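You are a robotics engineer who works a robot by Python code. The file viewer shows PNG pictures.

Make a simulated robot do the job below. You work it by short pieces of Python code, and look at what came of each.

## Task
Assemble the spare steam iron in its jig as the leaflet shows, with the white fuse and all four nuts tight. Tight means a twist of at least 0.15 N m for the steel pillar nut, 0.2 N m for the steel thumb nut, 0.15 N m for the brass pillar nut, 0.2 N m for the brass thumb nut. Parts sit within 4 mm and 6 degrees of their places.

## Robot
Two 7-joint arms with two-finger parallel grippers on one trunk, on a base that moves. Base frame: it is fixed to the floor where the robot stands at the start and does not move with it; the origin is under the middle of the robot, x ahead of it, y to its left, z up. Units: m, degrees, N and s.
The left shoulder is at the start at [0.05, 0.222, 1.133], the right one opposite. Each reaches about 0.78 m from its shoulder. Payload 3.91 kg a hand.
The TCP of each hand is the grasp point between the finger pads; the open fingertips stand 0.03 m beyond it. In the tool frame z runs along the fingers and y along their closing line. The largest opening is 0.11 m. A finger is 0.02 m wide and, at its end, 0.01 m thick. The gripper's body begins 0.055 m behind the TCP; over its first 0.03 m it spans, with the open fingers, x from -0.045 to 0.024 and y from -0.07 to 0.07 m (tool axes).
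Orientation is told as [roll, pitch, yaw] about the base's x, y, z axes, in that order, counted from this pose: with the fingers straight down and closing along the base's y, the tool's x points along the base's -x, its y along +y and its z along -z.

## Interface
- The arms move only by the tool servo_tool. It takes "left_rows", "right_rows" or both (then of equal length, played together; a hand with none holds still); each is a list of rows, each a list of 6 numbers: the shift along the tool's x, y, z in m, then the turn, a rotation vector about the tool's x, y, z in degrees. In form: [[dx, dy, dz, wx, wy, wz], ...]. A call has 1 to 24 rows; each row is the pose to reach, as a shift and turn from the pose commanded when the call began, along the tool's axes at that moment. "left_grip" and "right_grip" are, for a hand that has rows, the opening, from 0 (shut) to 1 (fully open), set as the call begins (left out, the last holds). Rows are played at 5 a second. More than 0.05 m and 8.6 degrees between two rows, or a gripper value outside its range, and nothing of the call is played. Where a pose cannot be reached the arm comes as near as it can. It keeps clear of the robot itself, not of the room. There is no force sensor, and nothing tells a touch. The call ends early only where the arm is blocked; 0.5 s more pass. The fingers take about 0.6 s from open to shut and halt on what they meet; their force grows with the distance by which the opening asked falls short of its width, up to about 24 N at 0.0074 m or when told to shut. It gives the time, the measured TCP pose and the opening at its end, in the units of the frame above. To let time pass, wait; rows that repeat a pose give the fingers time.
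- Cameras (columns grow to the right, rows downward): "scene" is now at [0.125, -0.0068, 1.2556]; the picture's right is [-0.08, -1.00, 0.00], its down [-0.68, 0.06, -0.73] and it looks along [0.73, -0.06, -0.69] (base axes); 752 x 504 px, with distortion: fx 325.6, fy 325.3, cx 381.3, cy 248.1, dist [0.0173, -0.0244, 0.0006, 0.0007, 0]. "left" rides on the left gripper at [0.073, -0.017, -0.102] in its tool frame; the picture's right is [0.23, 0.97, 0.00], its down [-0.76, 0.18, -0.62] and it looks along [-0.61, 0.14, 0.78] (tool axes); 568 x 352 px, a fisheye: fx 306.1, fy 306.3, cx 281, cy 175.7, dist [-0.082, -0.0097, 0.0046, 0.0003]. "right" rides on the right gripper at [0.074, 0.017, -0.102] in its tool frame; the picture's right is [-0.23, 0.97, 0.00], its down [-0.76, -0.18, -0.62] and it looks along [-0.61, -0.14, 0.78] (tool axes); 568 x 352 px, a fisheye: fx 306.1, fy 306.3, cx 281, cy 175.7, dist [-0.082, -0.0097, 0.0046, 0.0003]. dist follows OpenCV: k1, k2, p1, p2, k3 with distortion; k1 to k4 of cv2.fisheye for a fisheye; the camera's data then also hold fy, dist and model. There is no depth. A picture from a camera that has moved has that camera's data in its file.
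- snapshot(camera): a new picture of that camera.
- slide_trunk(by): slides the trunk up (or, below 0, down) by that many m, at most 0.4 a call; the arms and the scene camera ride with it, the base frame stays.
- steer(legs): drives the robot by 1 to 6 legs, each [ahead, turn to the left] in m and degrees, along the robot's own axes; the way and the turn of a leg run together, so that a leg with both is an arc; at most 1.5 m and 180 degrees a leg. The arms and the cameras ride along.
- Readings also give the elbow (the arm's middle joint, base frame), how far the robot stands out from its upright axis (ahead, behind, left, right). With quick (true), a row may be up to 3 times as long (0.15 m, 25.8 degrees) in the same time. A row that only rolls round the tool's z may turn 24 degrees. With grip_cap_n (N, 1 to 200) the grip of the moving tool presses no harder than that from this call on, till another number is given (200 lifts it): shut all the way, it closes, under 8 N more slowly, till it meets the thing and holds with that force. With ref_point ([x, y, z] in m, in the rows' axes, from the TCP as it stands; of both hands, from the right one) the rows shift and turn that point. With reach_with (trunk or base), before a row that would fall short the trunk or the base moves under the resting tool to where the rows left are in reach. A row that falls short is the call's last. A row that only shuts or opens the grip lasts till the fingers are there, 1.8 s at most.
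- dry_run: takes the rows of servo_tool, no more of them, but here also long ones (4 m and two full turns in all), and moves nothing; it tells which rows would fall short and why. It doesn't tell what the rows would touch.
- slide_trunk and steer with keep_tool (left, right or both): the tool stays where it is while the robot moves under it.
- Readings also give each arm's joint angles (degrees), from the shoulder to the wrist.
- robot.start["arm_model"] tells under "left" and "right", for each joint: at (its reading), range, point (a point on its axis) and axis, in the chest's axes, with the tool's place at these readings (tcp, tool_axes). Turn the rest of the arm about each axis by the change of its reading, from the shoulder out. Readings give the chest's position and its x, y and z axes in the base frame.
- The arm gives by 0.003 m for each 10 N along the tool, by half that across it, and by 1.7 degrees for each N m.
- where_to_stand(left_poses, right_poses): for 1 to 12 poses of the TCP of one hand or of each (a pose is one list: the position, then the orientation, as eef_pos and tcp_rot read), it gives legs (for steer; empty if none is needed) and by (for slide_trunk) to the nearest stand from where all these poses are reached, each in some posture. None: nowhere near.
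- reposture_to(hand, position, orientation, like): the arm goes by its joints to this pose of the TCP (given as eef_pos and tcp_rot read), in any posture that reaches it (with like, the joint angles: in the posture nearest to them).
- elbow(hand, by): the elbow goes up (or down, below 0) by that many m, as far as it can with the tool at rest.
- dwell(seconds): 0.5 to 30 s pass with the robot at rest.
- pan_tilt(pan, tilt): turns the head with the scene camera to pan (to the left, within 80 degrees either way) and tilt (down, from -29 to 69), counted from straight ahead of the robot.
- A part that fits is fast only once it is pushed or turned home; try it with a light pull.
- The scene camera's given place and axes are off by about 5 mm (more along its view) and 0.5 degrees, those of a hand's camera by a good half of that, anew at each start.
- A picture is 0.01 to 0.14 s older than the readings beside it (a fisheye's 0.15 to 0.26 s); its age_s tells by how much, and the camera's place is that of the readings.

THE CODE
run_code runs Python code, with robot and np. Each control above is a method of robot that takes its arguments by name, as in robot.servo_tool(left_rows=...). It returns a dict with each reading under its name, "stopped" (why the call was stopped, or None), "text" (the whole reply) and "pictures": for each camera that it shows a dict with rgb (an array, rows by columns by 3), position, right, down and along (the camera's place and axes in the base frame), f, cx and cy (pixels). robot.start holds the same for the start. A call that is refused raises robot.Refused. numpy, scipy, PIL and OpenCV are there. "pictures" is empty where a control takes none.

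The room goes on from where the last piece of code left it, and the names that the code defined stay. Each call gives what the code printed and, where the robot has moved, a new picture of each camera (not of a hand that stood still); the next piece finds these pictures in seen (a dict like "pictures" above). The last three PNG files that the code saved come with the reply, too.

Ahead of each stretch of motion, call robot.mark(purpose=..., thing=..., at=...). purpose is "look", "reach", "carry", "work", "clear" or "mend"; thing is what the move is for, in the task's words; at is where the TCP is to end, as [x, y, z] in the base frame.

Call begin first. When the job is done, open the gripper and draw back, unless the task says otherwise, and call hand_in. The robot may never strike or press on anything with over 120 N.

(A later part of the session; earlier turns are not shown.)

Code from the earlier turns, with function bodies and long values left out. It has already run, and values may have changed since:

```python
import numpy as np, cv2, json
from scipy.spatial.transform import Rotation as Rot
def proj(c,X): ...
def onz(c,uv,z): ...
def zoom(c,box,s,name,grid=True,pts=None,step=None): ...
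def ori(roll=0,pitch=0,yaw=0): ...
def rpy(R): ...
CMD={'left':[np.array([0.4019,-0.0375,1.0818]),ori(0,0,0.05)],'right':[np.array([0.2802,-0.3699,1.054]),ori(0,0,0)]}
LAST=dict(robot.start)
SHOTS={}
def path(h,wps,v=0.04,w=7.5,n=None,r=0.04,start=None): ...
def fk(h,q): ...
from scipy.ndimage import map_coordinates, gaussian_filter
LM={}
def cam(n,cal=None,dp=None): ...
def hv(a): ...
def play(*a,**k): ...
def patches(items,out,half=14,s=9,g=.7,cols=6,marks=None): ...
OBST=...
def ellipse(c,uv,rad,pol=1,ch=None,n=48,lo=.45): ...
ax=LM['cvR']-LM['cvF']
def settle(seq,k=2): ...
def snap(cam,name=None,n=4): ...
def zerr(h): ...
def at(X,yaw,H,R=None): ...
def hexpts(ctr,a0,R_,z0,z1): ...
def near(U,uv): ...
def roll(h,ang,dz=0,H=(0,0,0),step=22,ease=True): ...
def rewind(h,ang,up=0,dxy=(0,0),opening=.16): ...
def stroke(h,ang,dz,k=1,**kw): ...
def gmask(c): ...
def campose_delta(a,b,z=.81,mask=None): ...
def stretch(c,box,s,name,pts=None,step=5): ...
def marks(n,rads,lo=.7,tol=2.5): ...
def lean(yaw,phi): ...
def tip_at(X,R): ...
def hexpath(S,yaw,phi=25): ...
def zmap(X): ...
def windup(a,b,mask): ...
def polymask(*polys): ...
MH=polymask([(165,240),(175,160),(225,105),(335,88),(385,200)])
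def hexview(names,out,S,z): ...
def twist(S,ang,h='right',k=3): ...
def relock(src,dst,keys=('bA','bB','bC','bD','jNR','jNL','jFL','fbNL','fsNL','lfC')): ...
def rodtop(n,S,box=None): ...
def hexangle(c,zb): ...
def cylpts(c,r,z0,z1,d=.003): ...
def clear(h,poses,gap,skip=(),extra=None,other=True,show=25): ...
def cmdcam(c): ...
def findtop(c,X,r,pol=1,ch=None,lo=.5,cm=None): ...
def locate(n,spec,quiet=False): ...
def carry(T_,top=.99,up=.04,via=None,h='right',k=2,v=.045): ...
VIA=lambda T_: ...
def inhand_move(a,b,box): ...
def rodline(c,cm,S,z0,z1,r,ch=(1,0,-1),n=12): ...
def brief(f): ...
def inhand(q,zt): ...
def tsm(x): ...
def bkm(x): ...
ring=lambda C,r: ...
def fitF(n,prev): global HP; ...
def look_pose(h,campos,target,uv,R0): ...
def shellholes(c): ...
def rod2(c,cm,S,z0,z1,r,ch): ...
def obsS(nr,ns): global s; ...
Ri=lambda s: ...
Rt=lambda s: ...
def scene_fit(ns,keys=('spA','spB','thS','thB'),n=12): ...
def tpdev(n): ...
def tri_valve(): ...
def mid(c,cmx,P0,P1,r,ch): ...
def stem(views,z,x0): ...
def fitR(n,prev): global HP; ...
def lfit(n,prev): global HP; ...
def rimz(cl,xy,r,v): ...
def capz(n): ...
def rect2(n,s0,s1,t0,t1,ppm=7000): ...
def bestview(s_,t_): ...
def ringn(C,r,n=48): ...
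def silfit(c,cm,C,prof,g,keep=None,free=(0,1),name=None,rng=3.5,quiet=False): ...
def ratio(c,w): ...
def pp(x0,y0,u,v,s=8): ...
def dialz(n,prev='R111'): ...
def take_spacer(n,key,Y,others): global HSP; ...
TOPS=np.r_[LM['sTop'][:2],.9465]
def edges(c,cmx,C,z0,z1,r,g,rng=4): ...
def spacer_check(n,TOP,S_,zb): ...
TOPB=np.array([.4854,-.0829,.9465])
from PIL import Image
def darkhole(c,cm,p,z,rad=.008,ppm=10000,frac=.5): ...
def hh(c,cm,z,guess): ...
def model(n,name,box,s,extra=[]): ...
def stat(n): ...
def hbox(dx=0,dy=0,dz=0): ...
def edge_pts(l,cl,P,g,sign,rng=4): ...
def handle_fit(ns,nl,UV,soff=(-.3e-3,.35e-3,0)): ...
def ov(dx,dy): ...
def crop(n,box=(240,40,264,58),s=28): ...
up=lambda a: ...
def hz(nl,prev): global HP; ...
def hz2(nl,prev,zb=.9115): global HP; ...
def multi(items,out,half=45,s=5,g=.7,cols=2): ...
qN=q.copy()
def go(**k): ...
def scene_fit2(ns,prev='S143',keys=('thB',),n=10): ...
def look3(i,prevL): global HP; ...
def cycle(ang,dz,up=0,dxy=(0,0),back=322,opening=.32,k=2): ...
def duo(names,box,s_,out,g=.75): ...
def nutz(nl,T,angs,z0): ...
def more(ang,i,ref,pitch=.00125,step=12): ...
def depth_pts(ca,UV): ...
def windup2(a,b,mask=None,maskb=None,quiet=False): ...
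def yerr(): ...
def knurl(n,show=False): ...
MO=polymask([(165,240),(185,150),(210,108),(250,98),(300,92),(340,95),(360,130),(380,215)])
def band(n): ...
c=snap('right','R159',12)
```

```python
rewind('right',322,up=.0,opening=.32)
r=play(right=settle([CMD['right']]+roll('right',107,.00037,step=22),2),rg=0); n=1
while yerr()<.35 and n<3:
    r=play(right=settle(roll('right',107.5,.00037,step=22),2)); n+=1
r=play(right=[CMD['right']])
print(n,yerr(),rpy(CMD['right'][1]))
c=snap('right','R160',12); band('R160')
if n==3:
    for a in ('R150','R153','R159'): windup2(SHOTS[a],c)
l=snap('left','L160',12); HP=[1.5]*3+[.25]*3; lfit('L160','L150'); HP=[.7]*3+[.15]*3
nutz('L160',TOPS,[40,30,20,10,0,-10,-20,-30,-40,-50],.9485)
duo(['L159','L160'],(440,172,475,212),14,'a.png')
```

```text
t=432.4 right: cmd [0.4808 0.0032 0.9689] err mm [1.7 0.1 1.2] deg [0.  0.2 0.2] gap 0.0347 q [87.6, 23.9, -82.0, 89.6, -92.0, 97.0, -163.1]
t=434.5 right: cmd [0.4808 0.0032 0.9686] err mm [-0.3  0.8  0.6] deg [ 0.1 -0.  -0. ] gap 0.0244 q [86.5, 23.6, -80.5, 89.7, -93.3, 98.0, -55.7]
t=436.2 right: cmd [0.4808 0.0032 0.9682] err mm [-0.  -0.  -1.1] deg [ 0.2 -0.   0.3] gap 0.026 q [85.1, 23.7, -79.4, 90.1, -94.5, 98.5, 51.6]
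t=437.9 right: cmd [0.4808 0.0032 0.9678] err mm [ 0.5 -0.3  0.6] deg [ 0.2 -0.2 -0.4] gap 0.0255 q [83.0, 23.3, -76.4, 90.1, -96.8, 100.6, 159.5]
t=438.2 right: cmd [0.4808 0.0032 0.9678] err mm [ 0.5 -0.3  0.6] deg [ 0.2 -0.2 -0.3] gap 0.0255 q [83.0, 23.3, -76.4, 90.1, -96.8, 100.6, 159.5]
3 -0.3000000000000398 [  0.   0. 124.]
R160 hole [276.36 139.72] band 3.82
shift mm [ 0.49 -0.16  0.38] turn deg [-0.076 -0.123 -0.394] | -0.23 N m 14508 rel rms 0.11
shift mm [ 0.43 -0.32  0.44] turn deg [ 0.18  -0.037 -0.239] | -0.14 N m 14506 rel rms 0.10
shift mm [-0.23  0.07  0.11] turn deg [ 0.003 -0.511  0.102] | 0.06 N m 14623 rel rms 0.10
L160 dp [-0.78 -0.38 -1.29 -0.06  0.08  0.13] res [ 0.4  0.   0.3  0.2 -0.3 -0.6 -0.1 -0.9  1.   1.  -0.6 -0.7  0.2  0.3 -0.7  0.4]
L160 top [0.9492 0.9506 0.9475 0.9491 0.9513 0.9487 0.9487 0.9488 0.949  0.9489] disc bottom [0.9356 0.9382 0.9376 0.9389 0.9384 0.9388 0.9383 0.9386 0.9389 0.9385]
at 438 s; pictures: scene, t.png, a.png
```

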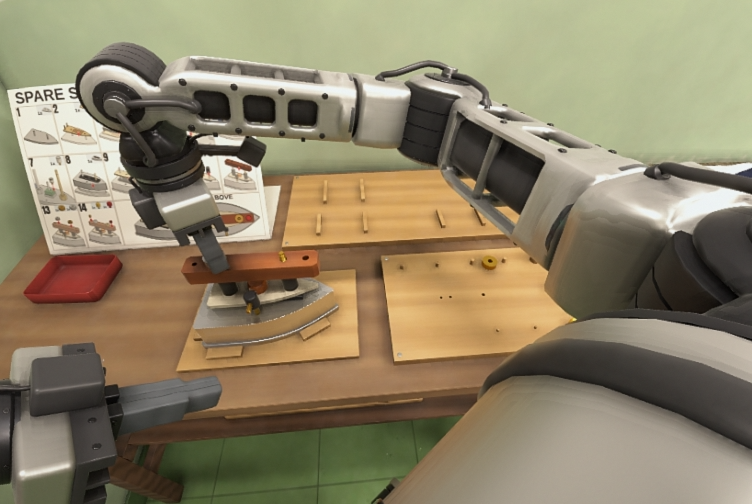

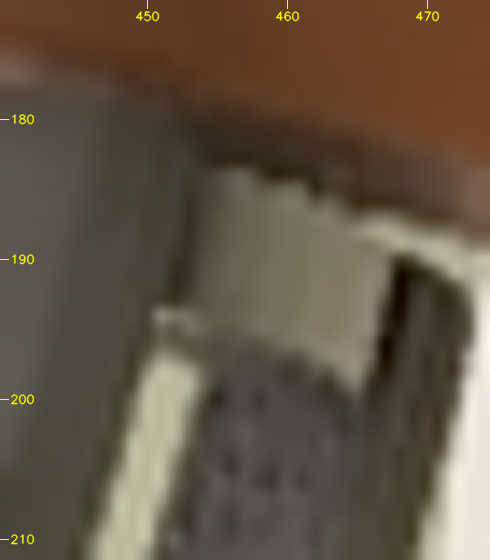

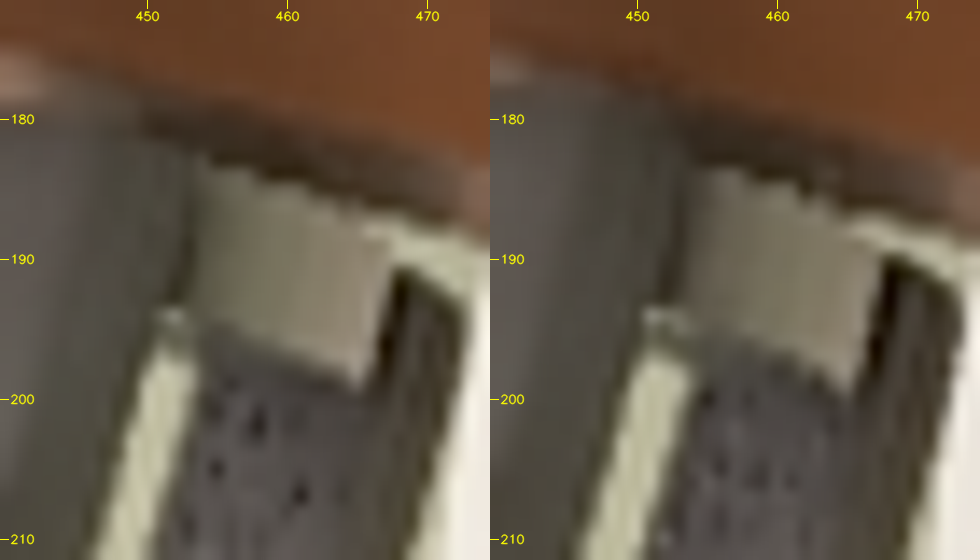

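```python
def unroll(n,T,ztop,angs,zs):
    cm=cam(n) if n[0]=='L' else cmdcam(SHOTS[n]); c=SHOTS[n]
    if n[0]=='R':
        q=ellipse(c,qN,8); T=onz(cm,q,ztop)
    P=np.array([[np.r_[T[:2],ztop-z]+hv(a)*.0134 for a in angs] for z in zs]); U=proj(cm,P.reshape(-1,3)).reshape(len(zs),len(angs),2)
    return map_coordinates(c['f32'].mean(2),[U[...,1],U[...,0]],order=3)
import matplotlib; matplotlib.use('Agg'); import matplotlib.pyplot as plt
fig,ax=plt.subplots(3,1,figsize=(11,11))
an_=np.arange(110,185,.5)
for i,n in enumerate(('L153','L155','L157','L159','L160')):
    v=unroll(n,TOPS,.949,an_,np.linspace(.003,.008,10)).mean(0); v=v/gaussian_filter(v,16)-1; ax[0].plot(an_,v+i*.04,label=n)
ax[0].legend(); ax[0].set_ylim(-.05,.22)
an_=np.arange(265,345,.5)
for i,n in enumerate(('R150','R153','R154','R155','R156','R157','R159','R160')):
    v=unroll(n,TOPS,.949 if n!='R150' else .9514,an_,np.linspace(.002,.008,10)).mean(0); v=v/gaussian_filter(v,16)-1; ax[1].plot(an_,v+i*.04,label=n)
ax[1].legend(); ax[1].set_ylim(-.05,.34)
an_=np.arange(215,315,.5)
for i,n in enumerate(('R147','R148')):
    v=unroll(n,TOPS,.9668 if n=='R147' else .9553,an_,np.linspace(.002,.008,10)).mean(0); v=v/gaussian_filter(v,16)-1; ax[2].plot(an_,v+i*.04,label=n)
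plt.tight_layout(); plt.savefig('a.png',dpi=90); plt.close()
patches([('R67',LM['thB']),('R68',LM['thB']),('R67',LM['thS']),('R71',LM['thS'])],'b.png',half=42,s=7,g=.6,cols=2)
```

```text
Traceback (most recent call last):
  File "code252", line 7, in <module>
    import matplotlib; matplotlib.use('Agg'); import matplotlib.pyplot as plt
    ^^^^^^^^^^^^^^^^^
ModuleNotFoundError: No module named 'matplotlib'
at 438 s; pictures: none, as the robot has not moved
```

```python
def plot(rows,x,out=None,W=1100,h=60,amp=.03):
    im=np.full((h*len(rows)+30,W,3),255,np.uint8); X=((x-x[0])/(x[-1]-x[0])*(W-70)+60).astype(int)
    for t in np.arange(np.ceil(x[0]/10)*10,x[-1],10):
        xx=int(np.interp(t,x,X)); cv2.line(im,(xx,0),(xx,im.shape[0]-20),(220,220,220),1); cv2.putText(im,'%d'%t,(xx-12,im.shape[0]-5),0,.4,(0,0,0),1)
    for i,(n,v) in enumerate(rows):
        cv2.polylines(im,[np.c_[X,(i*h+h/2-np.clip(v/amp,-1,1)*h/2).astype(int)].astype(np.int32)],False,(200,0,0) if i%2 else (0,0,200),1,cv2.LINE_AA); cv2.putText(im,n,(2,i*h+h//2),0,.45,(0,0,0),1)
    return im
def prof(n,zt,an_,z0=.002,z1=.008):
    v=unroll(n,TOPS,zt,an_,np.linspace(z0,z1,10)).mean(0); return v/gaussian_filter(v,16)-1
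a1=np.arange(110,185,.5); a2=np.arange(265,345,.5); a3=np.arange(215,315,.5)
Image.fromarray(np.vstack([plot([(n,prof(n,.949,a1,.003)) for n in ('L153','L155','L157','L159','L160')],a1),
 plot([(n,prof(n,.949 if n!='R150' else .9514,a2)) for n in ('R150','R153','R154','R155','R156','R157','R159','R160')],a2,amp=.05),
 plot([(n,prof(n,.9668 if n=='R147' else .9553,a3)) for n in ('R147','R148')],a3,amp=.05)])).save('a.png')
patches([('R67',LM['thB']),('R68',LM['thB']),('R67',LM['thS']),('R71',LM['thS'])],'b.png',half=42,s=7,g=.6,cols=2)
```

```text
at 438 s; pictures: a.png, b.png
```

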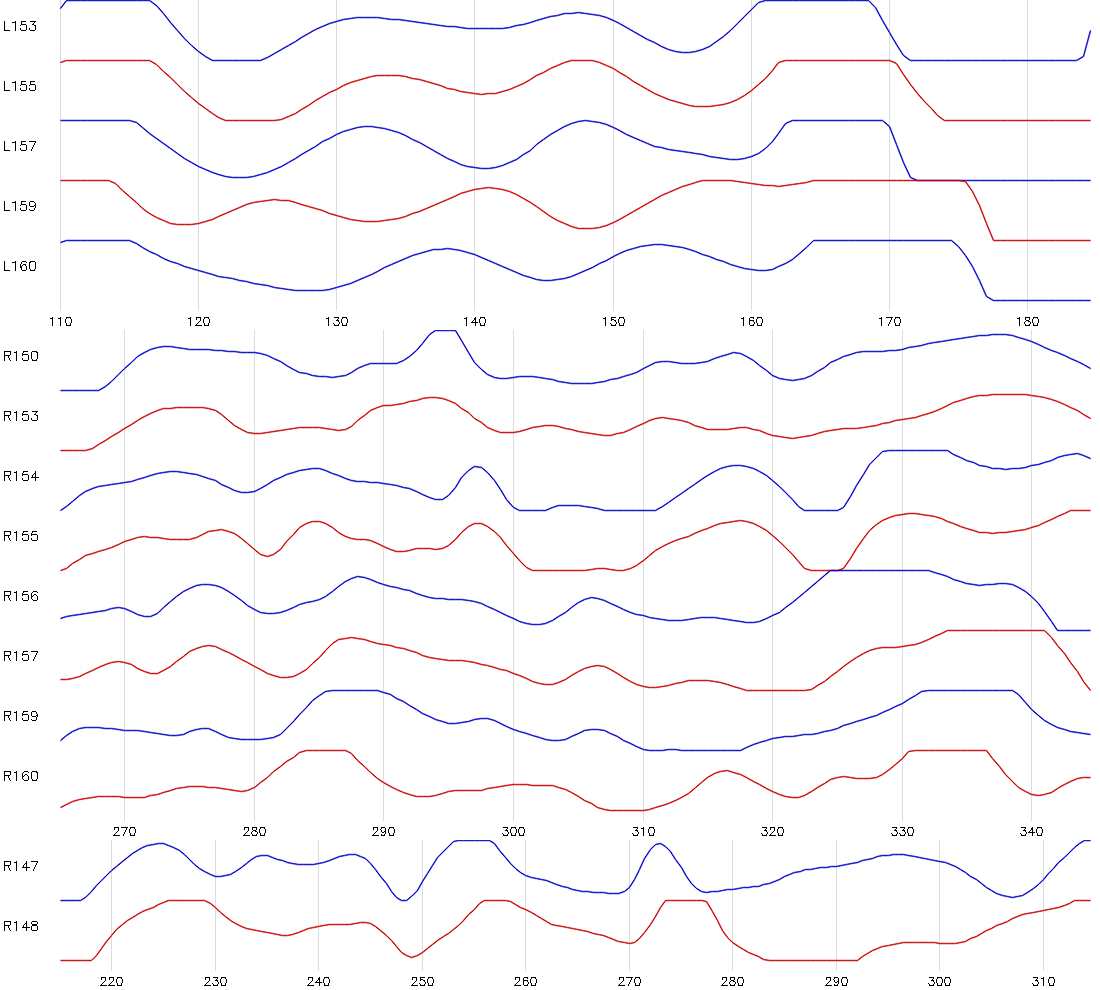

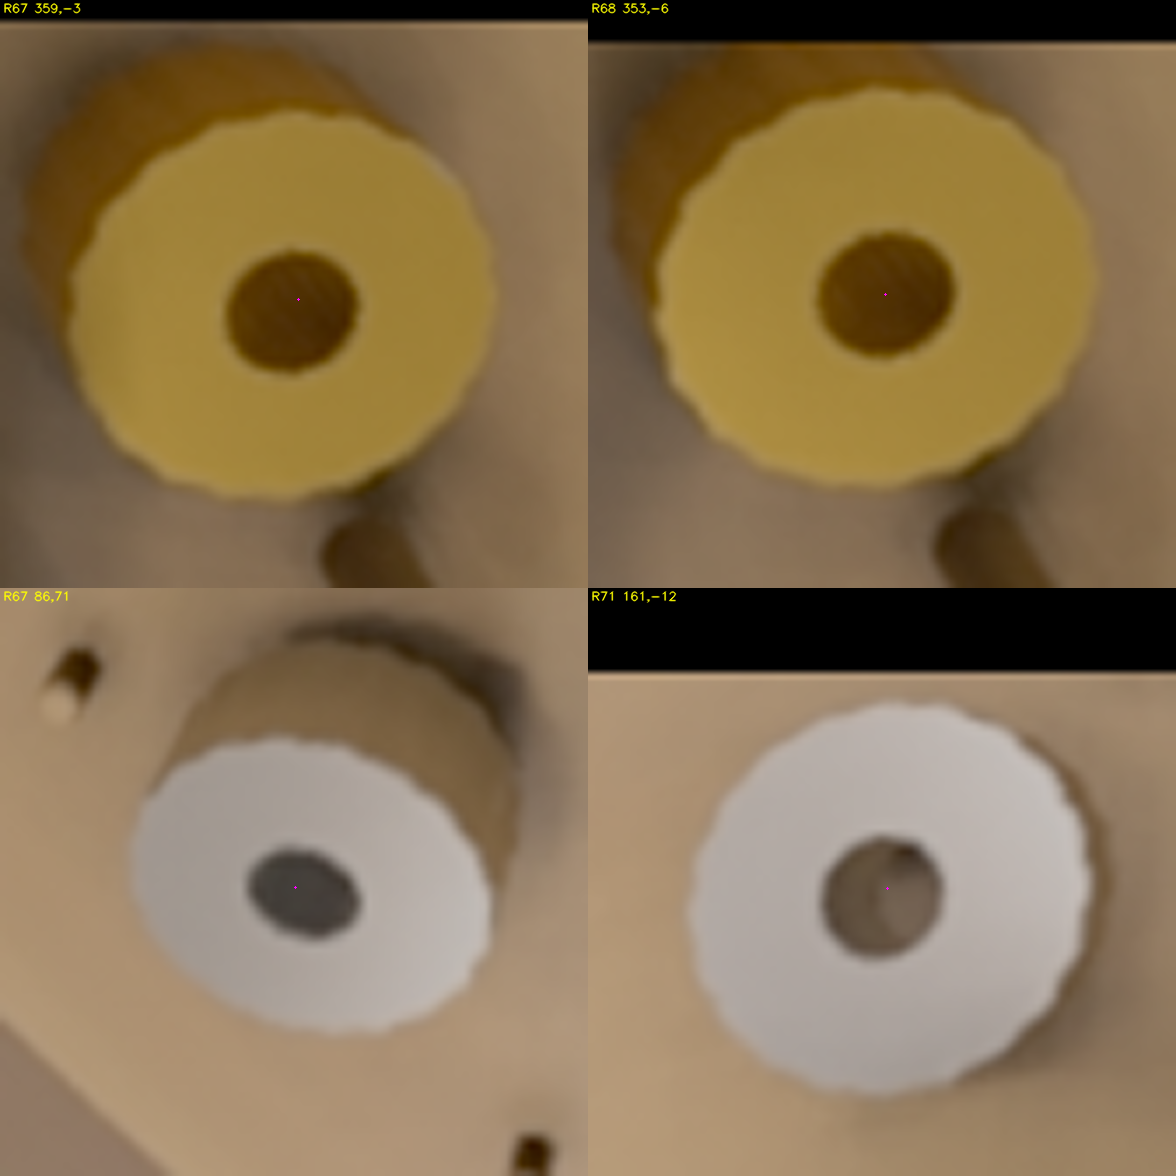

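```python
t0=LAST['time']
r=play(right=roll('right',3,0,step=1,ease=False)); print(r['time']-t0,list(r['pictures'].keys()))
a=snap('right','R161',8); print('age',robot.snapshot(camera='right')['pictures']['right'].get('age_s'))
r=play(right=[CMD['right']]*2)
b=snap('right','R162',12); l=snap('left','L162',12)
windup2(SHOTS['R160'],a); windup2(SHOTS['R160'],b); windup2(b,a)
HP=[1.5]*3+[.25]*3; lfit('L162','L150'); HP=[.7]*3+[.15]*3
Image.fromarray(plot([(n,prof(n,.949,a1,.003)) for n in ('L159','L160','L162')],a1)).save('a.png')
```

```text
t=439.2 right: cmd [0.4808 0.0032 0.9678] err mm [0.3 0.1 0.7] deg [ 0.3  0.1 -0.3] gap 0.025 q [82.9, 23.3, -76.3, 89.9, -96.7, 100.6, 162.2]
1.0 []
age 0.227
t=439.6 right: cmd [0.4808 0.0032 0.9678] err mm [0.3 0.1 0.7] deg [ 0.3  0.1 -0.3] gap 0.025 q [82.9, 23.3, -76.3, 89.9, -96.7, 100.6, 162.2]
shift mm [-0.23  0.26 -0.08] turn deg [0.04  0.233 1.069] | 0.63 N m 14532 rel rms 0.12
shift mm [-0.34  0.32 -0.13] turn deg [0.053 0.22  0.165] | 0.10 N m 14532 rel rms 0.13
shift mm [ 0.07 -0.03  0.06] turn deg [-0.025  0.005  0.901] | 0.53 N m 14798 rel rms 0.11
L162 dp [-0.84 -0.26 -1.28 -0.07  0.08  0.12] res [ 0.3  0.   0.3  0.3 -0.2 -0.7 -0.1 -0.9  0.9  1.1 -0.6 -0.7  0.2  0.2 -0.7  0.5]
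at 440 s; pictures: scene, a.png
```

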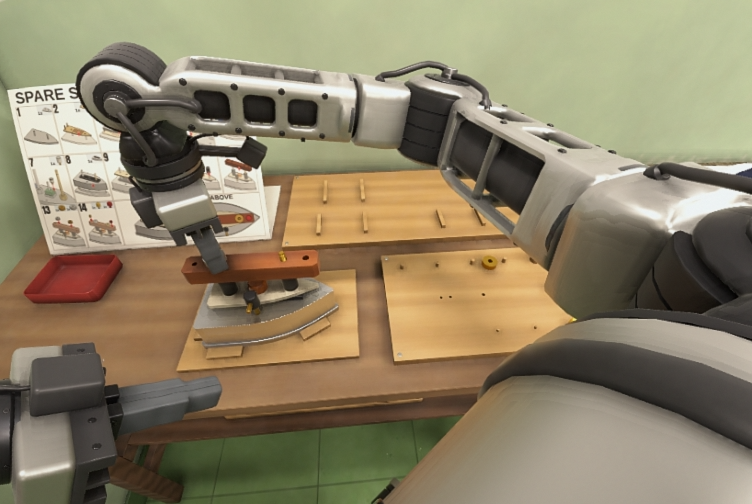

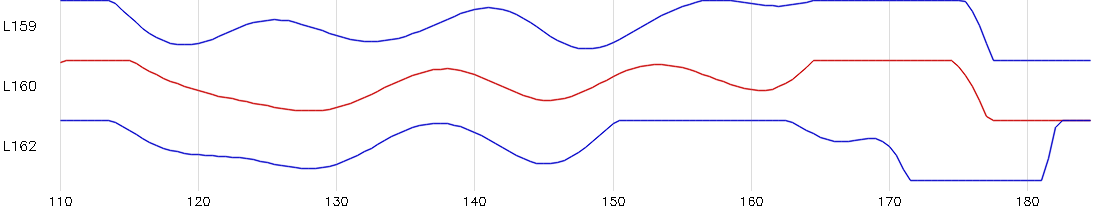

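```python
r=play(right=[CMD['right']]*3,rg=.32)
o=snap('right','R163',12); x=windup2(o,SHOTS['R162'],MO); windup2(o,SHOTS['R161'],MO); band('R162'); band('R163')
```

```text
t=440.6 right: cmd [0.4808 0.0032 0.9678] err mm [ 0.4 -0.   0.7] deg [ 0.3  0.1 -0.3] gap 0.0352 q [82.9, 23.3, -76.3, 89.9, -96.7, 100.6, 162.2]
shift mm [-0.05  0.03  0.01] turn deg [-0.002 -0.006  0.005] | 0.00 N m 14441 rel rms 0.02
shift mm [0.04 0.   0.07] turn deg [-0.026  0.001  0.906] | 0.53 N m 14441 rel rms 0.11
R162 hole [276.2 138.8] band 3.94
R163 hole [276.24 138.87] band 3.88
at 441 s; pictures: scene, right
```

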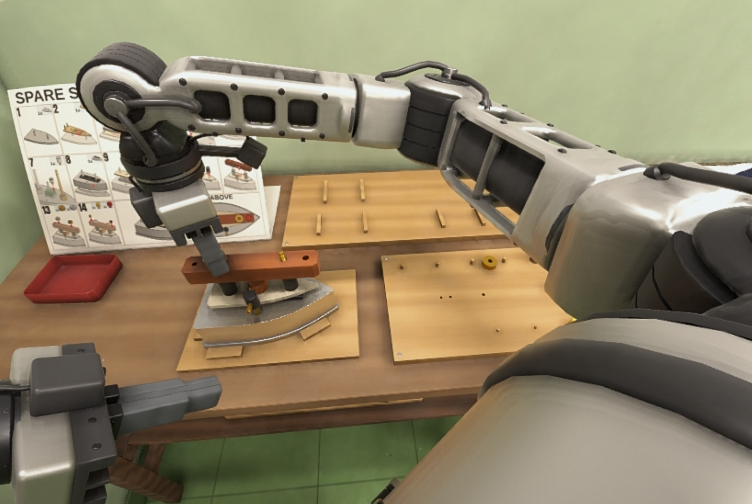

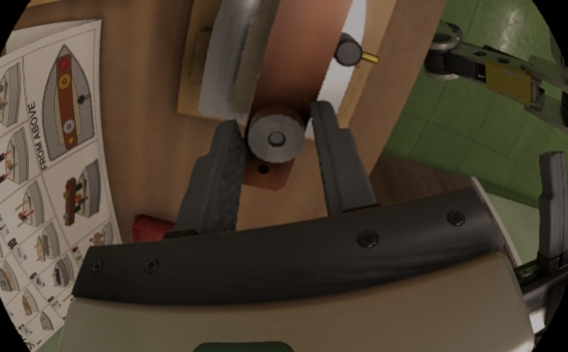

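```python
names=[n for n in SHOTS if n[0]=='R' and 'tcp' in SHOTS[n]]
print([k for k in SHOTS['R163'].keys()])
for n in names:
    p,R=SHOTS[n]['tcp']
    if min(np.linalg.norm((p-TOPS)[:2]),np.linalg.norm((p-TOPB)[:2]))<.004 and 18<int(n[1:])<60:
        c=SHOTS[n]; print(n,np.round(p,4),np.round(rpy(R),1),{k:(np.round(c[k],4) if not isinstance(c[k],(tuple,list)) else [np.round(x,4).tolist() if np.size(x)<4 else np.round(rpy(x),2).tolist() for x in c[k]]) for k in c if k in('read','meas','gap','time')})
```

```text
['position', 'right', 'down', 'along', 'f', 'cx', 'cy', 'fy', 'dist', 'model', 'age_s', 'rgb', 'cam', 'f32', 'tcp', 'sig']
R24 [0.4805 0.0026 0.9327] [ 0.  0. 85.] {}
R27 [0.4811 0.0033 0.9192] [  0.   0. 121.] {}
R29 [0.4809 0.0037 0.9196] [  0.   0. 121.] {}
R30 [0.4809 0.0037 0.9196] [  0.   0. 121.] {}
R31 [0.4809 0.0037 0.9196] [  0.   0. 121.] {}
R39 [ 0.4852 -0.0833  0.9315] [ 0.  0. 83.] {}
R43 [ 0.4857 -0.0827  0.9178] [  0.   0. 123.] {}
at 441 s; pictures: none, as the robot has not moved
```

```python
sel=[n for n in names if 23<int(n[1:])<48 or int(n[1:])>200]
for n in sel:
    p,R=SHOTS[n]['tcp']; print(n,np.round(p,4),np.round(rpy(R),1),SHOTS[n]['age_s'])
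for a,b in zip(sel[:-1],sel[1:]):
    pa,Ra=SHOTS[a]['tcp'];pb,Rb=SHOTS[b]['tcp']
    if np.linalg.norm(pa-pb)<.002 and np.degrees(Rot.from_matrix(Ra.T@Rb).magnitude())<15:
        print(a,b,end=' ')
        try: windup(SHOTS[b],SHOTS[a],MH)
        except Exception as e: print(e)
ims=[cv2.putText(cv2.resize(SHOTS[n]['rgb'][60:230,170:400],None,fx=1,fy=1).copy(),n,(3,14),0,.5,(255,255,0),1) for n in sel]
while len(ims)%5: ims.append(ims[0]*0)
Image.fromarray(np.vstack([np.hstack(ims[i:i+5]) for i in range(0,len(ims),5)])).save('a.png')
```

```text
R24 [0.4805 0.0026 0.9327] [ 0.  0. 85.] 0.227
R27 [0.4811 0.0033 0.9192] [  0.   0. 121.] 0.24
R280 [0.4809 0.0037 0.9204] [  0.   0. 121.] 0.234
R281 [0.4809 0.0037 0.9201] [  0.   0. 121.] 0.228
R282 [0.4809 0.0037 0.9198] [  0.   0. 121.] 0.222
R29 [0.4809 0.0037 0.9196] [  0.   0. 121.] 0.233
R30 [0.4809 0.0037 0.9196] [  0.   0. 121.] 0.242
R31 [0.4809 0.0037 0.9196] [  0.   0. 121.] 0.242
R32 [ 0.4782 -0.0086  0.8697] [   0.    25.  -102.7] 0.239
R33 [ 0.4776 -0.0085  0.8697] [   0.    25.  -105.7] 0.237
R34 [ 0.4761 -0.0079  0.8697] [   0.    25.  -112.7] 0.226
R35 [ 0.4761 -0.0079  0.8697] [   0.    25.  -112.7] 0.225
R36 [ 0.5743 -0.323   0.963 ] [  0.   0. -10.] 0.222
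R37 [ 0.5744 -0.3233  0.895 ] [  0.   0. -10.] 0.221
R38 [ 0.5744 -0.3233  0.895 ] [  0.   0. -10.] 0.221
R39 [ 0.4852 -0.0833  0.9315] [ 0.  0. 83.] 0.218
R420 [ 0.4857 -0.0827  0.9195] [  0.   0. 123.] 0.242
R421 [ 0.4857 -0.0827  0.9189] [  0.   0. 123.] 0.22
R422 [ 0.4857 -0.0827  0.9183] [  0.   0. 123.] 0.23
R43 [ 0.4857 -0.0827  0.9178] [  0.   0. 123.] 0.224
R44 [ 0.4917 -0.0937  0.8697] [  0.   25.  -60.7] 0.221
R45 [ 0.4907 -0.0942  0.8697] [  0.   25.  -65.7] 0.219
R46 [ 0.4899 -0.0945  0.8697] [  0.   25.  -69.7] 0.218
R47 [ 0.4899 -0.0945  0.8697] [  0.   25.  -69.7] 0.217
R27 R280 shift mm [-0.38  0.54  2.48] turn deg [-0.03  -0.084  6.339] about tool z 6.339 | 3.73 N m 1531 rms 2.28
R280 R281 shift mm [ 0.93 14.47 -0.07] turn deg [-0.154  0.131 -5.518] about tool z -5.518 | -3.25 N m 1560 rms 7.12
R281 R282 shift mm [-0.04  0.19 -0.12] turn deg [0.117 0.055 0.202] about tool z 0.202 | 0.12 N m 1593 rms 1.53
R282 R29 shift mm [ 0.35 -1.34 -0.51] turn deg [-0.115 -0.012  5.226] about tool z 5.226 | 3.07 N m 1560 rms 2.18
R29 R30 shift mm [ 0.   -0.12 -0.04] turn deg [ 0.023 -0.016  0.61 ] about tool z 0.610 | 0.36 N m 1659 rms 1.92
R30 R31 shift mm [0.23 0.8  1.34] turn deg [0.06  0.032 0.118] about tool z 0.118 | 0.07 N m 1675 rms 1.53
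R32 R33 shift mm [-0.03 -0.11 -0.34] turn deg [ 0.002 -0.01  -0.267] about tool z -0.238 | -0.16 N m 4257 rms 1.22
R33 R34 shift mm [-0.09 -0.03 -0.02] turn deg [-0.02  -0.046 -0.334] about tool z -0.282 | -0.20 N m 4419 rms 1.91
R34 R35 shift mm [ 0.16 -0.03 -1.92] turn deg [-0.035  0.037  0.578] about tool z 0.515 | 0.34 N m 4305 rms 1.01
R37 R38 shift mm [0.5  0.6  3.41] turn deg [-0.107  0.079  0.012] about tool z 0.012 | 0.01 N m 11965 rms 2.05
R420 R421 shift mm [ 0.18 -0.2   0.33] turn deg [0.03  0.077 1.355] about tool z 1.355 | 0.80 N m 2405 rms 1.46
R421 R422 shift mm [-0.07  0.13 -0.14] turn deg [ 0.015 -0.003  2.373] about tool z 2.373 | 1.40 N m 2777 rms 2.74
R422 R43 shift mm [-0.61 12.1  -1.16] turn deg [-4.046 -0.073 -1.056] about tool z -1.056 | -0.62 N m 2434 rms 10.18
R44 R45 shift mm [-0.08 -0.03 -0.07] turn deg [ 0.038 -0.209 -0.387] about tool z -0.266 | -0.23 N m 3273 rms 1.68
R45 R46 shift mm [-0.07 -0.18 -0.1 ] turn deg [ 0.185  0.015 -0.247] about tool z -0.198 | -0.15 N m 3453 rms 1.44
R46 R47 shift mm [ 0.13 -0.44 -1.61] turn deg [-0.136  0.07   0.466] about tool z 0.375 | 0.27 N m 3602 rms 1.60
at 441 s; pictures: a.png
```

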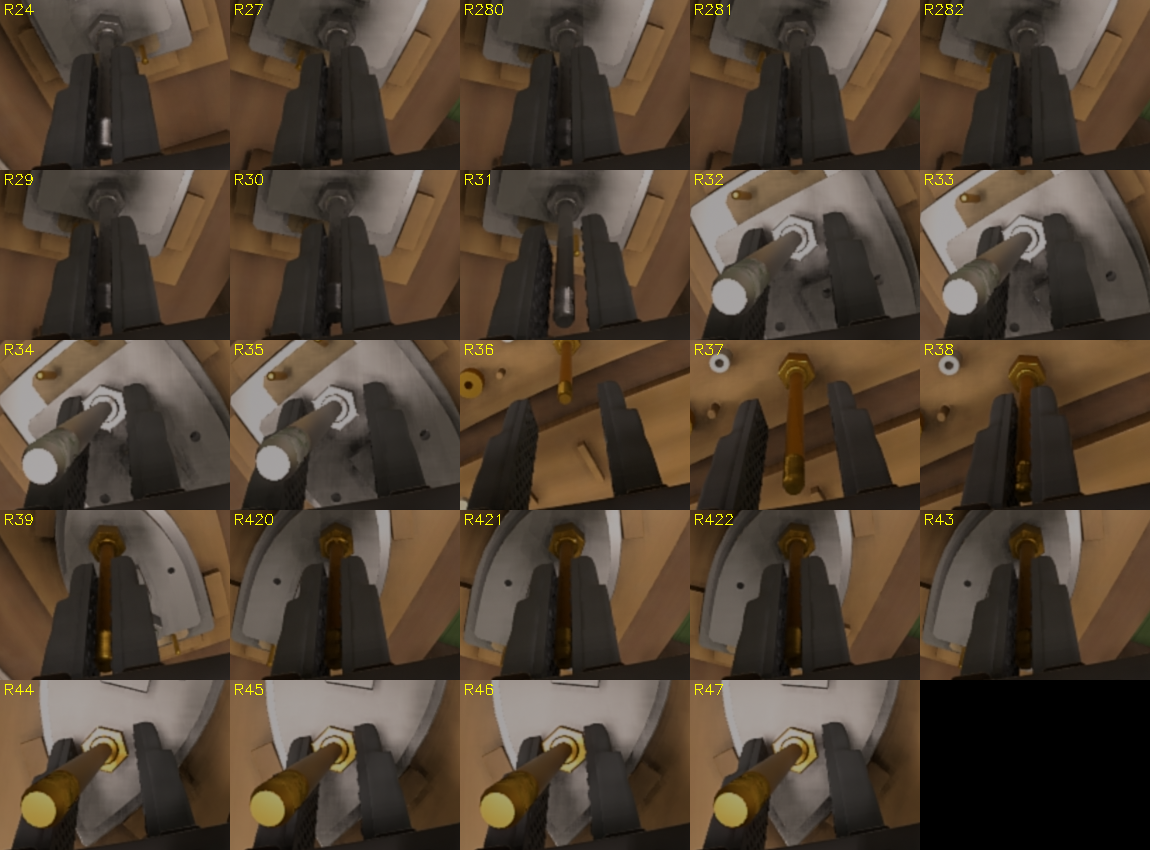

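```python
robot.mark(purpose='look',thing='steel thumb nut',at=CMD['right'][0].tolist())
t0=LAST['time']
r=play(right=roll('right',-3,0,step=1,ease=False)); print(r['time']-t0)
a=snap('right','R164',8)
one=[robot.snapshot(camera='right')['pictures']['right'] for i in range(6)]
r=play(right=[CMD['right']]*2)
b=snap('right','R165',12); windup2(b,a,MO); windup2(SHOTS['R163'],b,MO)
for o in one:
    o=dict(o); o.update(f32=o['rgb'].astype(np.float32),tcp=b['tcp'],cam=b['cam']); print(o['age_s'],end=' '); windup2(b,o,MO)
```

```text
t=441.4 right: cmd [0.4808 0.0032 0.9678] err mm [ 0.3 -0.  -0.9] deg [ 0.2  0.2 -0.5] gap 0.0352 q [82.8, 23.2, -76.4, 90.1, -96.7, 100.4, 159.6]
0.7999999999999545
t=441.9 right: cmd [0.4808 0.0032 0.9678] err mm [ 0.1 -0.  -1. ] deg [ 0.2  0.2 -0.4] gap 0.0352 q [82.8, 23.2, -76.4, 90.1, -96.7, 100.4, 159.6]
shift mm [ 0.93 -0.01  1.06] turn deg [ 0.016 -0.002 -1.06 ] | -0.62 N m 14547 rel rms 0.12
shift mm [-0.92  0.15 -0.94] turn deg [-0.033  0.029 -0.146] | -0.09 N m 13940 rel rms 0.13
0.242 shift mm [ 0.92 -0.01  1.06] turn deg [ 0.017 -0.002 -1.06 ] | -0.62 N m 14547 rel rms 0.12
0.242 shift mm [ 0.92 -0.02  1.06] turn deg [ 0.017 -0.004 -1.059] | -0.62 N m 14547 rel rms 0.12
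0.242 shift mm [ 0.93 -0.02  1.07] turn deg [ 0.017 -0.001 -1.059] | -0.62 N m 14547 rel rms 0.12
0.242 shift mm [ 0.93 -0.02  1.06] turn deg [ 0.017 -0.002 -1.059] | -0.62 N m 14547 rel rms 0.12
0.242 shift mm [ 0.92 -0.02  1.06] turn deg [ 0.017 -0.002 -1.059] | -0.62 N m 14547 rel rms 0.12
0.242 shift mm [ 0.93 -0.02  1.06] turn deg [ 0.018 -0.003 -1.058] | -0.62 N m 14547 rel rms 0.12
at 442 s; pictures: scene
```

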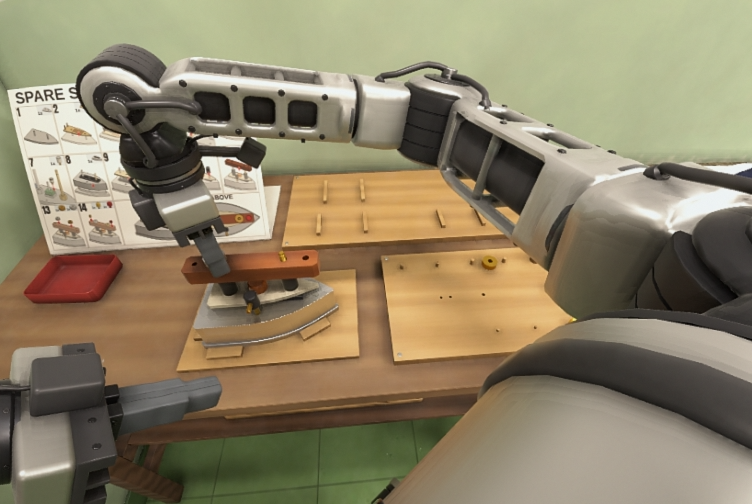

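```python
for n in ('R29','R30','R149','R150','R153','R154','R155','R156','R158','R159','R160','R161','R162','R164','R165'): print(n,SHOTS[n]['age_s'],end='; ')
print(); print({k:v for k,v in LAST.items() if k in('time',)}, repr(LAST['time']))
print([robot.snapshot(camera=c_)['pictures'][c_]['age_s'] for c_ in ('scene','left','right')])
print(robot.start.keys()); print(robot.start['text'][:1500])
```

```text
R29 0.233; R30 0.242; R149 0.224; R150 0.246; R153 0.231; R154 0.225; R155 0.235; R156 0.224; R158 0.22; R159 0.218; R160 0.244; R161 0.227; R162 0.243; R164 0.242; R165 0.241; 
{'time': 441.9} 441.9
[0.047, 0.172, 0.241]
dict_keys(['stopped', 'text', 'time', 'left_eef_pos', 'left_tcp_rot', 'left_finger_gap', 'left_joint angles', 'left_elbow', 'right_eef_pos', 'right_tcp_rot', 'right_finger_gap', 'right_joint angles', 'right_elbow', 'trunk travel left (down, up)', 'robot x, y, heading', 'stands out', 'chest position', 'chest axes', 'head pan, tilt', 'pictures', 'arm_model'])
time: 0.0
left_eef_pos: [0.4019, -0.0375, 1.0823]
left_tcp_rot: [0.0, 0.0, 0.1]
left_finger_gap: 0.1101
left_joint angles: [108.5, 7.1, -86.3, 85.0, 107.9, -97.3, 79.7]
left_elbow: [0.3327, 0.2357, 1.23]
right_eef_pos: [0.2798, -0.3697, 1.0544]
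right_tcp_rot: [0.1, 0.0, 0.0]
right_finger_gap: 0.1098
right_joint angles: [44.4, 96.0, -21.7, 127.4, -72.3, 105.2, -143.5]
right_elbow: [0.0487, -0.5194, 1.1637]
trunk travel left (down, up): [-0.375, 0.107]
robot x, y, heading: [0.0024, -0.0017, 0.2]
stands out: [0.447, 0.293, 0.294, 0.584]
chest position: [-0.0006, -0.0011, 1.1328]
chest axes: [[1.0, 0.0, 0.0], [0.0, 1.0, 0.0], [0.0, 0.0, 1.0]]
head pan, tilt: [-4.6, 43.3]
at 442 s; pictures: none, as the robot has not moved
```

```python
l=snap('left','L165',16); HP=[1.5]*3+[.25]*3; lfit('L165','L150'); HP=[.7]*3+[.15]*3
def strip(n,zt,an_,zs=np.linspace(-.001,.011,36),gain=18):
    v=unroll(n,TOPS,zt,an_,zs); v=np.log(v.clip(1)); h=v-gaussian_filter(v,(0,12)); h=gaussian_filter(h,(2,0))
    a=np.clip(128+h*128*gain,0,255).astype(np.uint8); a=cv2.resize(a,None,fx=4,fy=2,interpolation=cv2.INTER_CUBIC); a=np.dstack([a]*3).copy(); cv2.putText(a,n,(2,12),0,.45,(255,255,0),1)
    for t in np.arange(np.ceil(an_[0]/15)*15,an_[-1],15): x_=int((t-an_[0])*8); cv2.line(a,(x_,64),(x_,72),(255,0,0),1)
    return a
aL=np.arange(105,240,.5)
Image.fromarray(np.vstack([strip(n,z,aL) for n,z in (('L149',.9535),('L150',.9514),('L151',.9498),('L153',.9494),('L155',.949),('L157',.949),('L159',.9487),('L160',.9487),('L162',.9487),('L165',.9487))])).save('a.png')
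aR=np.arange(240,375,.5)
Image.fromarray(np.vstack([strip(n,z,aR,gain=10) for n,z in (('R149',.9535),('R150',.9514),('R153',.9494),('R155',.949),('R156',.949),('R157',.949),('R159',.9487),('R160',.9487),('R161',.9487),('R162',.9487),('R163',.9487),('R165',.9487))])).save('b.png')
duo(['R163','R165'],(240,95,315,170),8,'c.png',g=.6)
```

```text
L165 dp [-0.87 -0.3  -1.26 -0.07  0.08  0.12] res [ 0.3  0.   0.3  0.2 -0.3 -0.6 -0.1 -0.9  0.9  1.1 -0.7 -0.7  0.3  0.3 -0.7  0.4]
at 442 s; pictures: b.png, t.png, c.png
```

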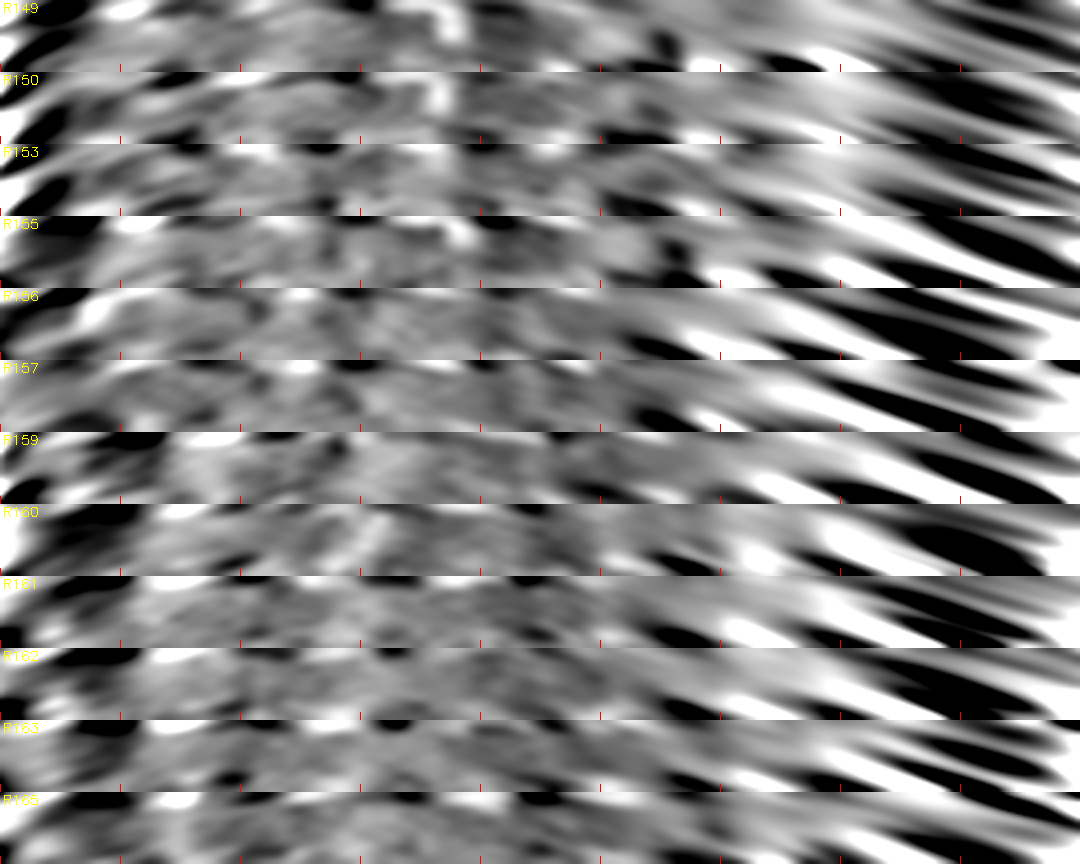

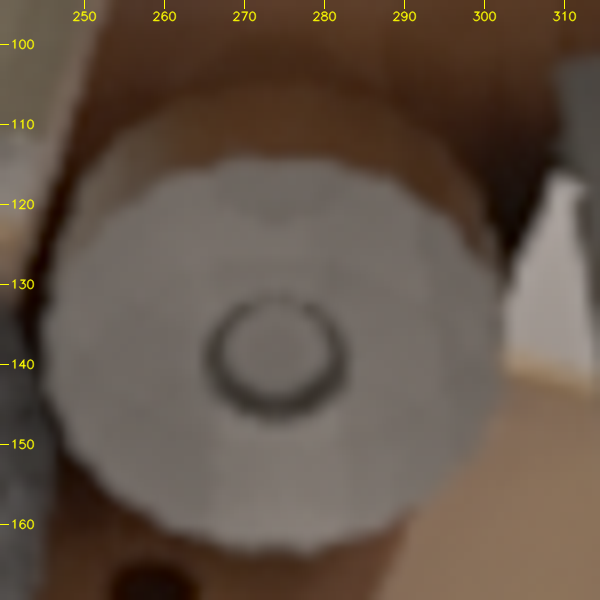

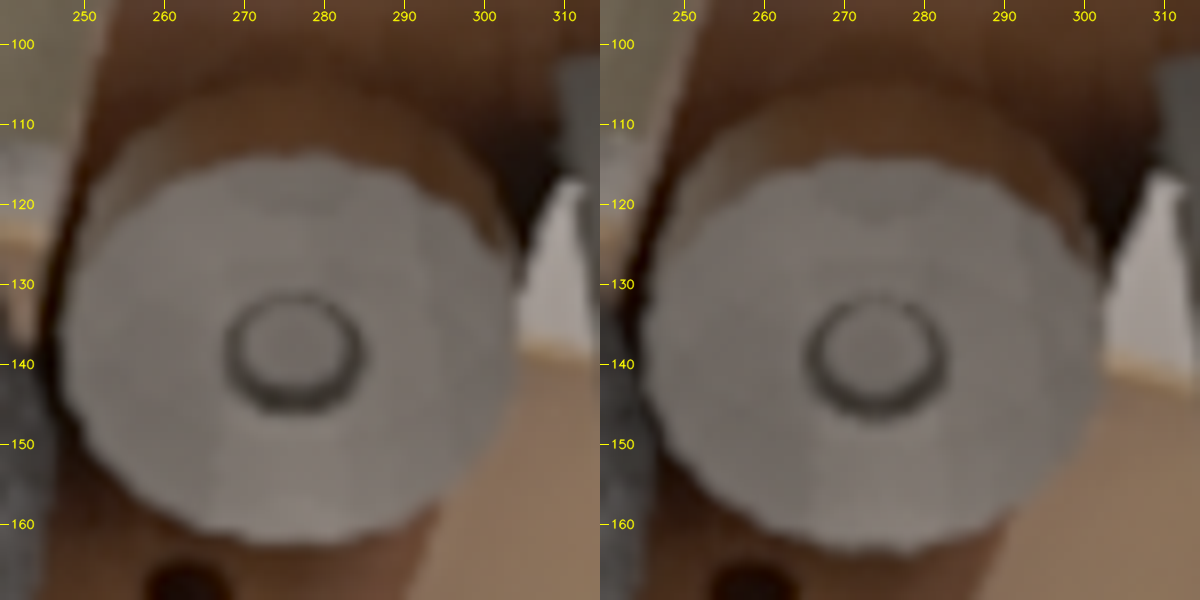

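View /workdir/runs/start0/a.png

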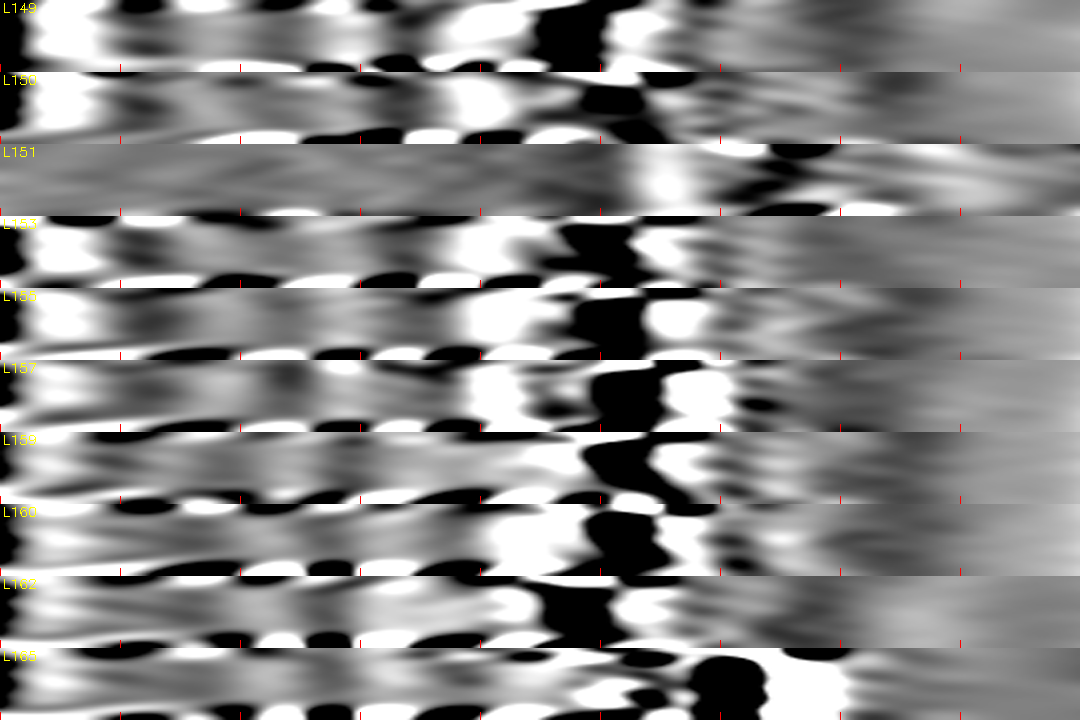

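```python
OBST['thSin']=cylpts(TOPS,.0135,.935,.949); OBST.pop('thS',None)
p,R=CMD['right']; T=LM['thB']; RB=ori(0,0,-80)
E=np.array([T[0],T[1],.875])
seq=path('right',[(p+[0,0,.03],ori(0,0,-228)),((0.505,-0.12,0.995),ori(0,0,-180)),((0.555,-0.33,0.95),ori(0,0,-110)),(E+[0,0,.018],ori(0,0,-83)),(E,RB)],v=.042,w=8.1,r=.025)
clear('right',seq+[(E-[0,0,.0285],RB)],.044); print(len(seq)); print([np.round(q_[0],3).tolist() for q_ in seq[:4]])
robot.mark(purpose='reach',thing='brass thumb nut',at=[T[0],T[1],.8465])
r=go(right=settle(seq,3),rg=.4)
c=snap('right','R166',6); cm=cmdcam(c)
Y,q=findtop(c,T,.0042)
zoom(c,(190,40,380,230),5,'a.png',pts=np.vstack([proj(cm,ringn(Y,.0135)),proj(cm,ringn(Y-[0,0,.01],.0135))[::2],[q]]))
```

```text
clearance mm,row {'pillarS': (18, 0), 'pillarB': (20, 7), 'thB': (8, 21), 'handle': (6, 0), 'pegs': (17, 21), 'thSin': (8, 0)}
21
[[0.481, 0.003, 0.975], [0.482, -0.003, 0.998], [0.486, -0.023, 0.997], [0.49, -0.044, 0.997]]
24 rows; every row is in reach
t=446.8 right: cmd [ 0.5713 -0.4175  0.875 ] err mm [-1.1 -0.9  1.1] deg [ 0.2  0.1 -0.1] gap 0.044 q [65.8, 102.7, -83.2, 117.7, -93.0, 72.8, -46.4]
seen [278.3 109.3] off mm [1.19 0.71 0.  ]
at 447 s; pictures: scene, right, a.png
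```

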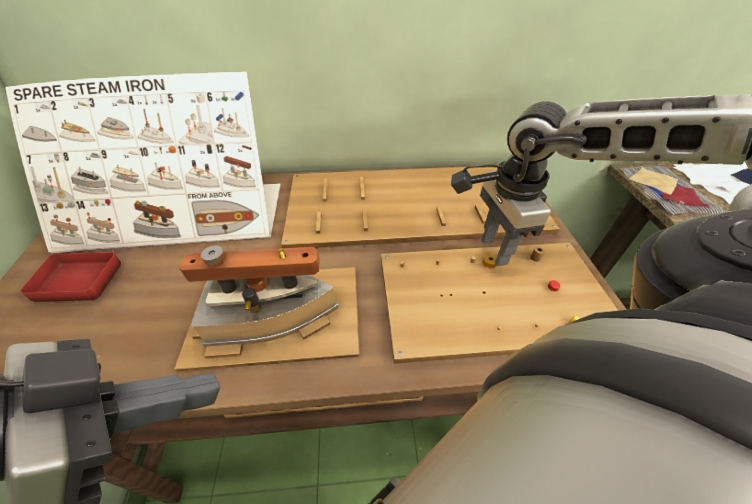

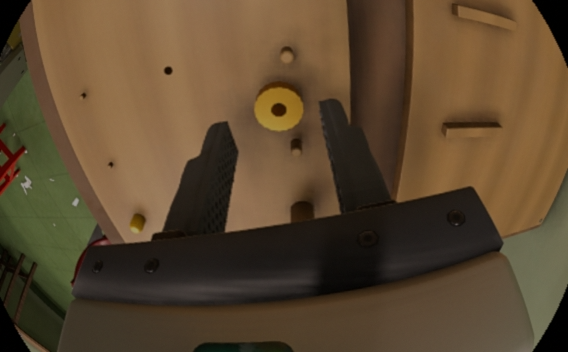

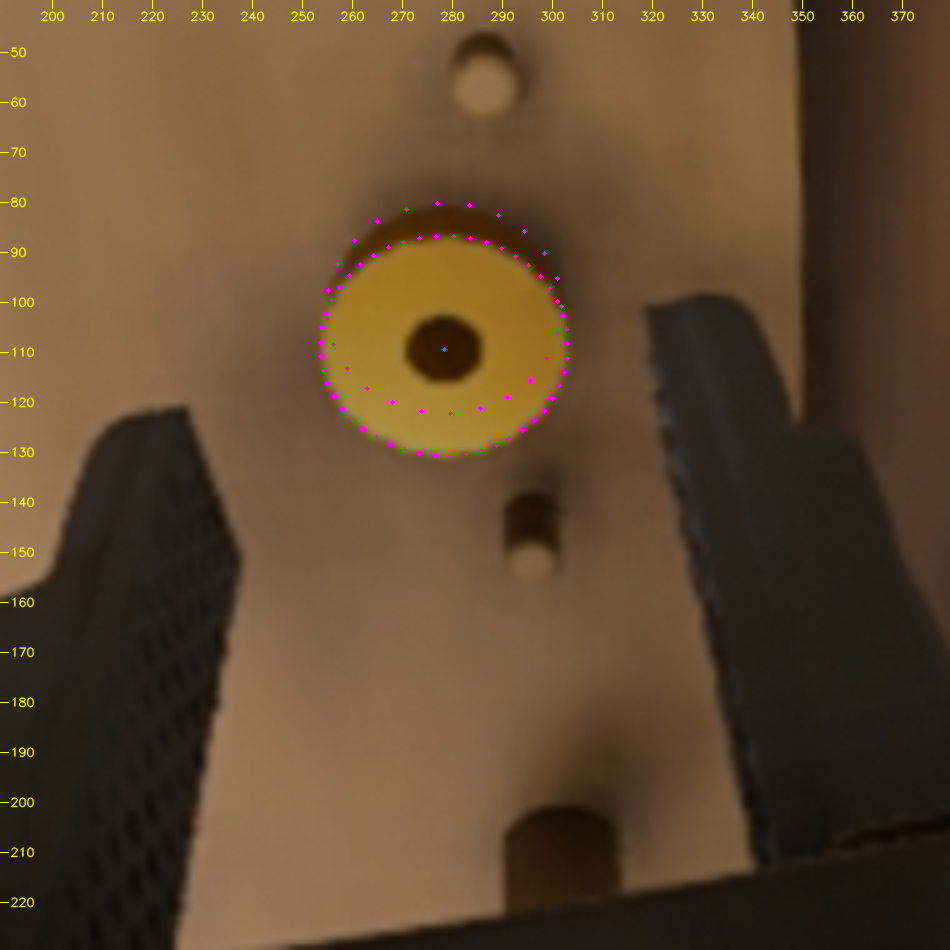

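```python
G=np.array([Y[0]-.0003,Y[1]-.0002,.8465])
r=play(right=settle(path('right',[(G,RB)],v=.015),1))
r=play(right=[CMD['right']]*2,rg=0)
c=snap('right','R167',6); cm=cmdcam(c)
Y,q=findtop(c,np.r_[G[:2],T[2]],.0042)
p,R=CMD['right']; print(R.T@(Y-p))
zoom(c,(220,70,350,200),7,'a.png',pts=np.vstack([proj(cm,ringn(Y,.0135)),proj(cm,ringn(Y-[0,0,.01],.0135))[::2],[q]]))
NT=R.T@(Y-p); qN=q.copy(); RS=ori(0,0,82)
E=np.array([TOPB[0],TOPB[1],.9855])-RS@np.array([NT[0],NT[1],0])
seq=path('right',[(p+[0,0,.045],ori(0,0,-76)),((0.535,-0.26,0.985),ori(0,0,0)),((0.492,-0.115,1.003),ori(0,0,68)),(E+[0,0,.014],RS),(E,RS)],v=.042,w=8.1,r=.025)
play(right=seq,dry=True); clear('right',seq,.0256,extra=cylpts((0,0),.0135,.02,.0342),skip=('thB',))
```

```text
t=447.8 right: cmd [ 0.5722 -0.417   0.8465] err mm [ 0.3  0.8 -0.3] deg [ 0.2  0.2 -0.2] gap 0.044 q [63.2, 100.3, -86.1, 115.6, -95.4, 67.8, -45.6]
t=448.6 right: cmd [ 0.5722 -0.417   0.8465] err mm [-1.  -0.4 -1.2] deg [ 0.1  0.3 -0.1] gap 0.0257 q [63.1, 100.4, -86.0, 115.8, -95.5, 67.8, -45.6]
seen [275.8 138.2] off mm [ 0.04 -0.27  0.  ]
[-0.0003 -0.      0.0199]
23 rows; every row is in reach
clearance mm,row {'pillarB': (6, 22), 'handle': (16, 22), 'pegs': (14, 0)}
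at 449 s; pictures: scene, right, a.png
```

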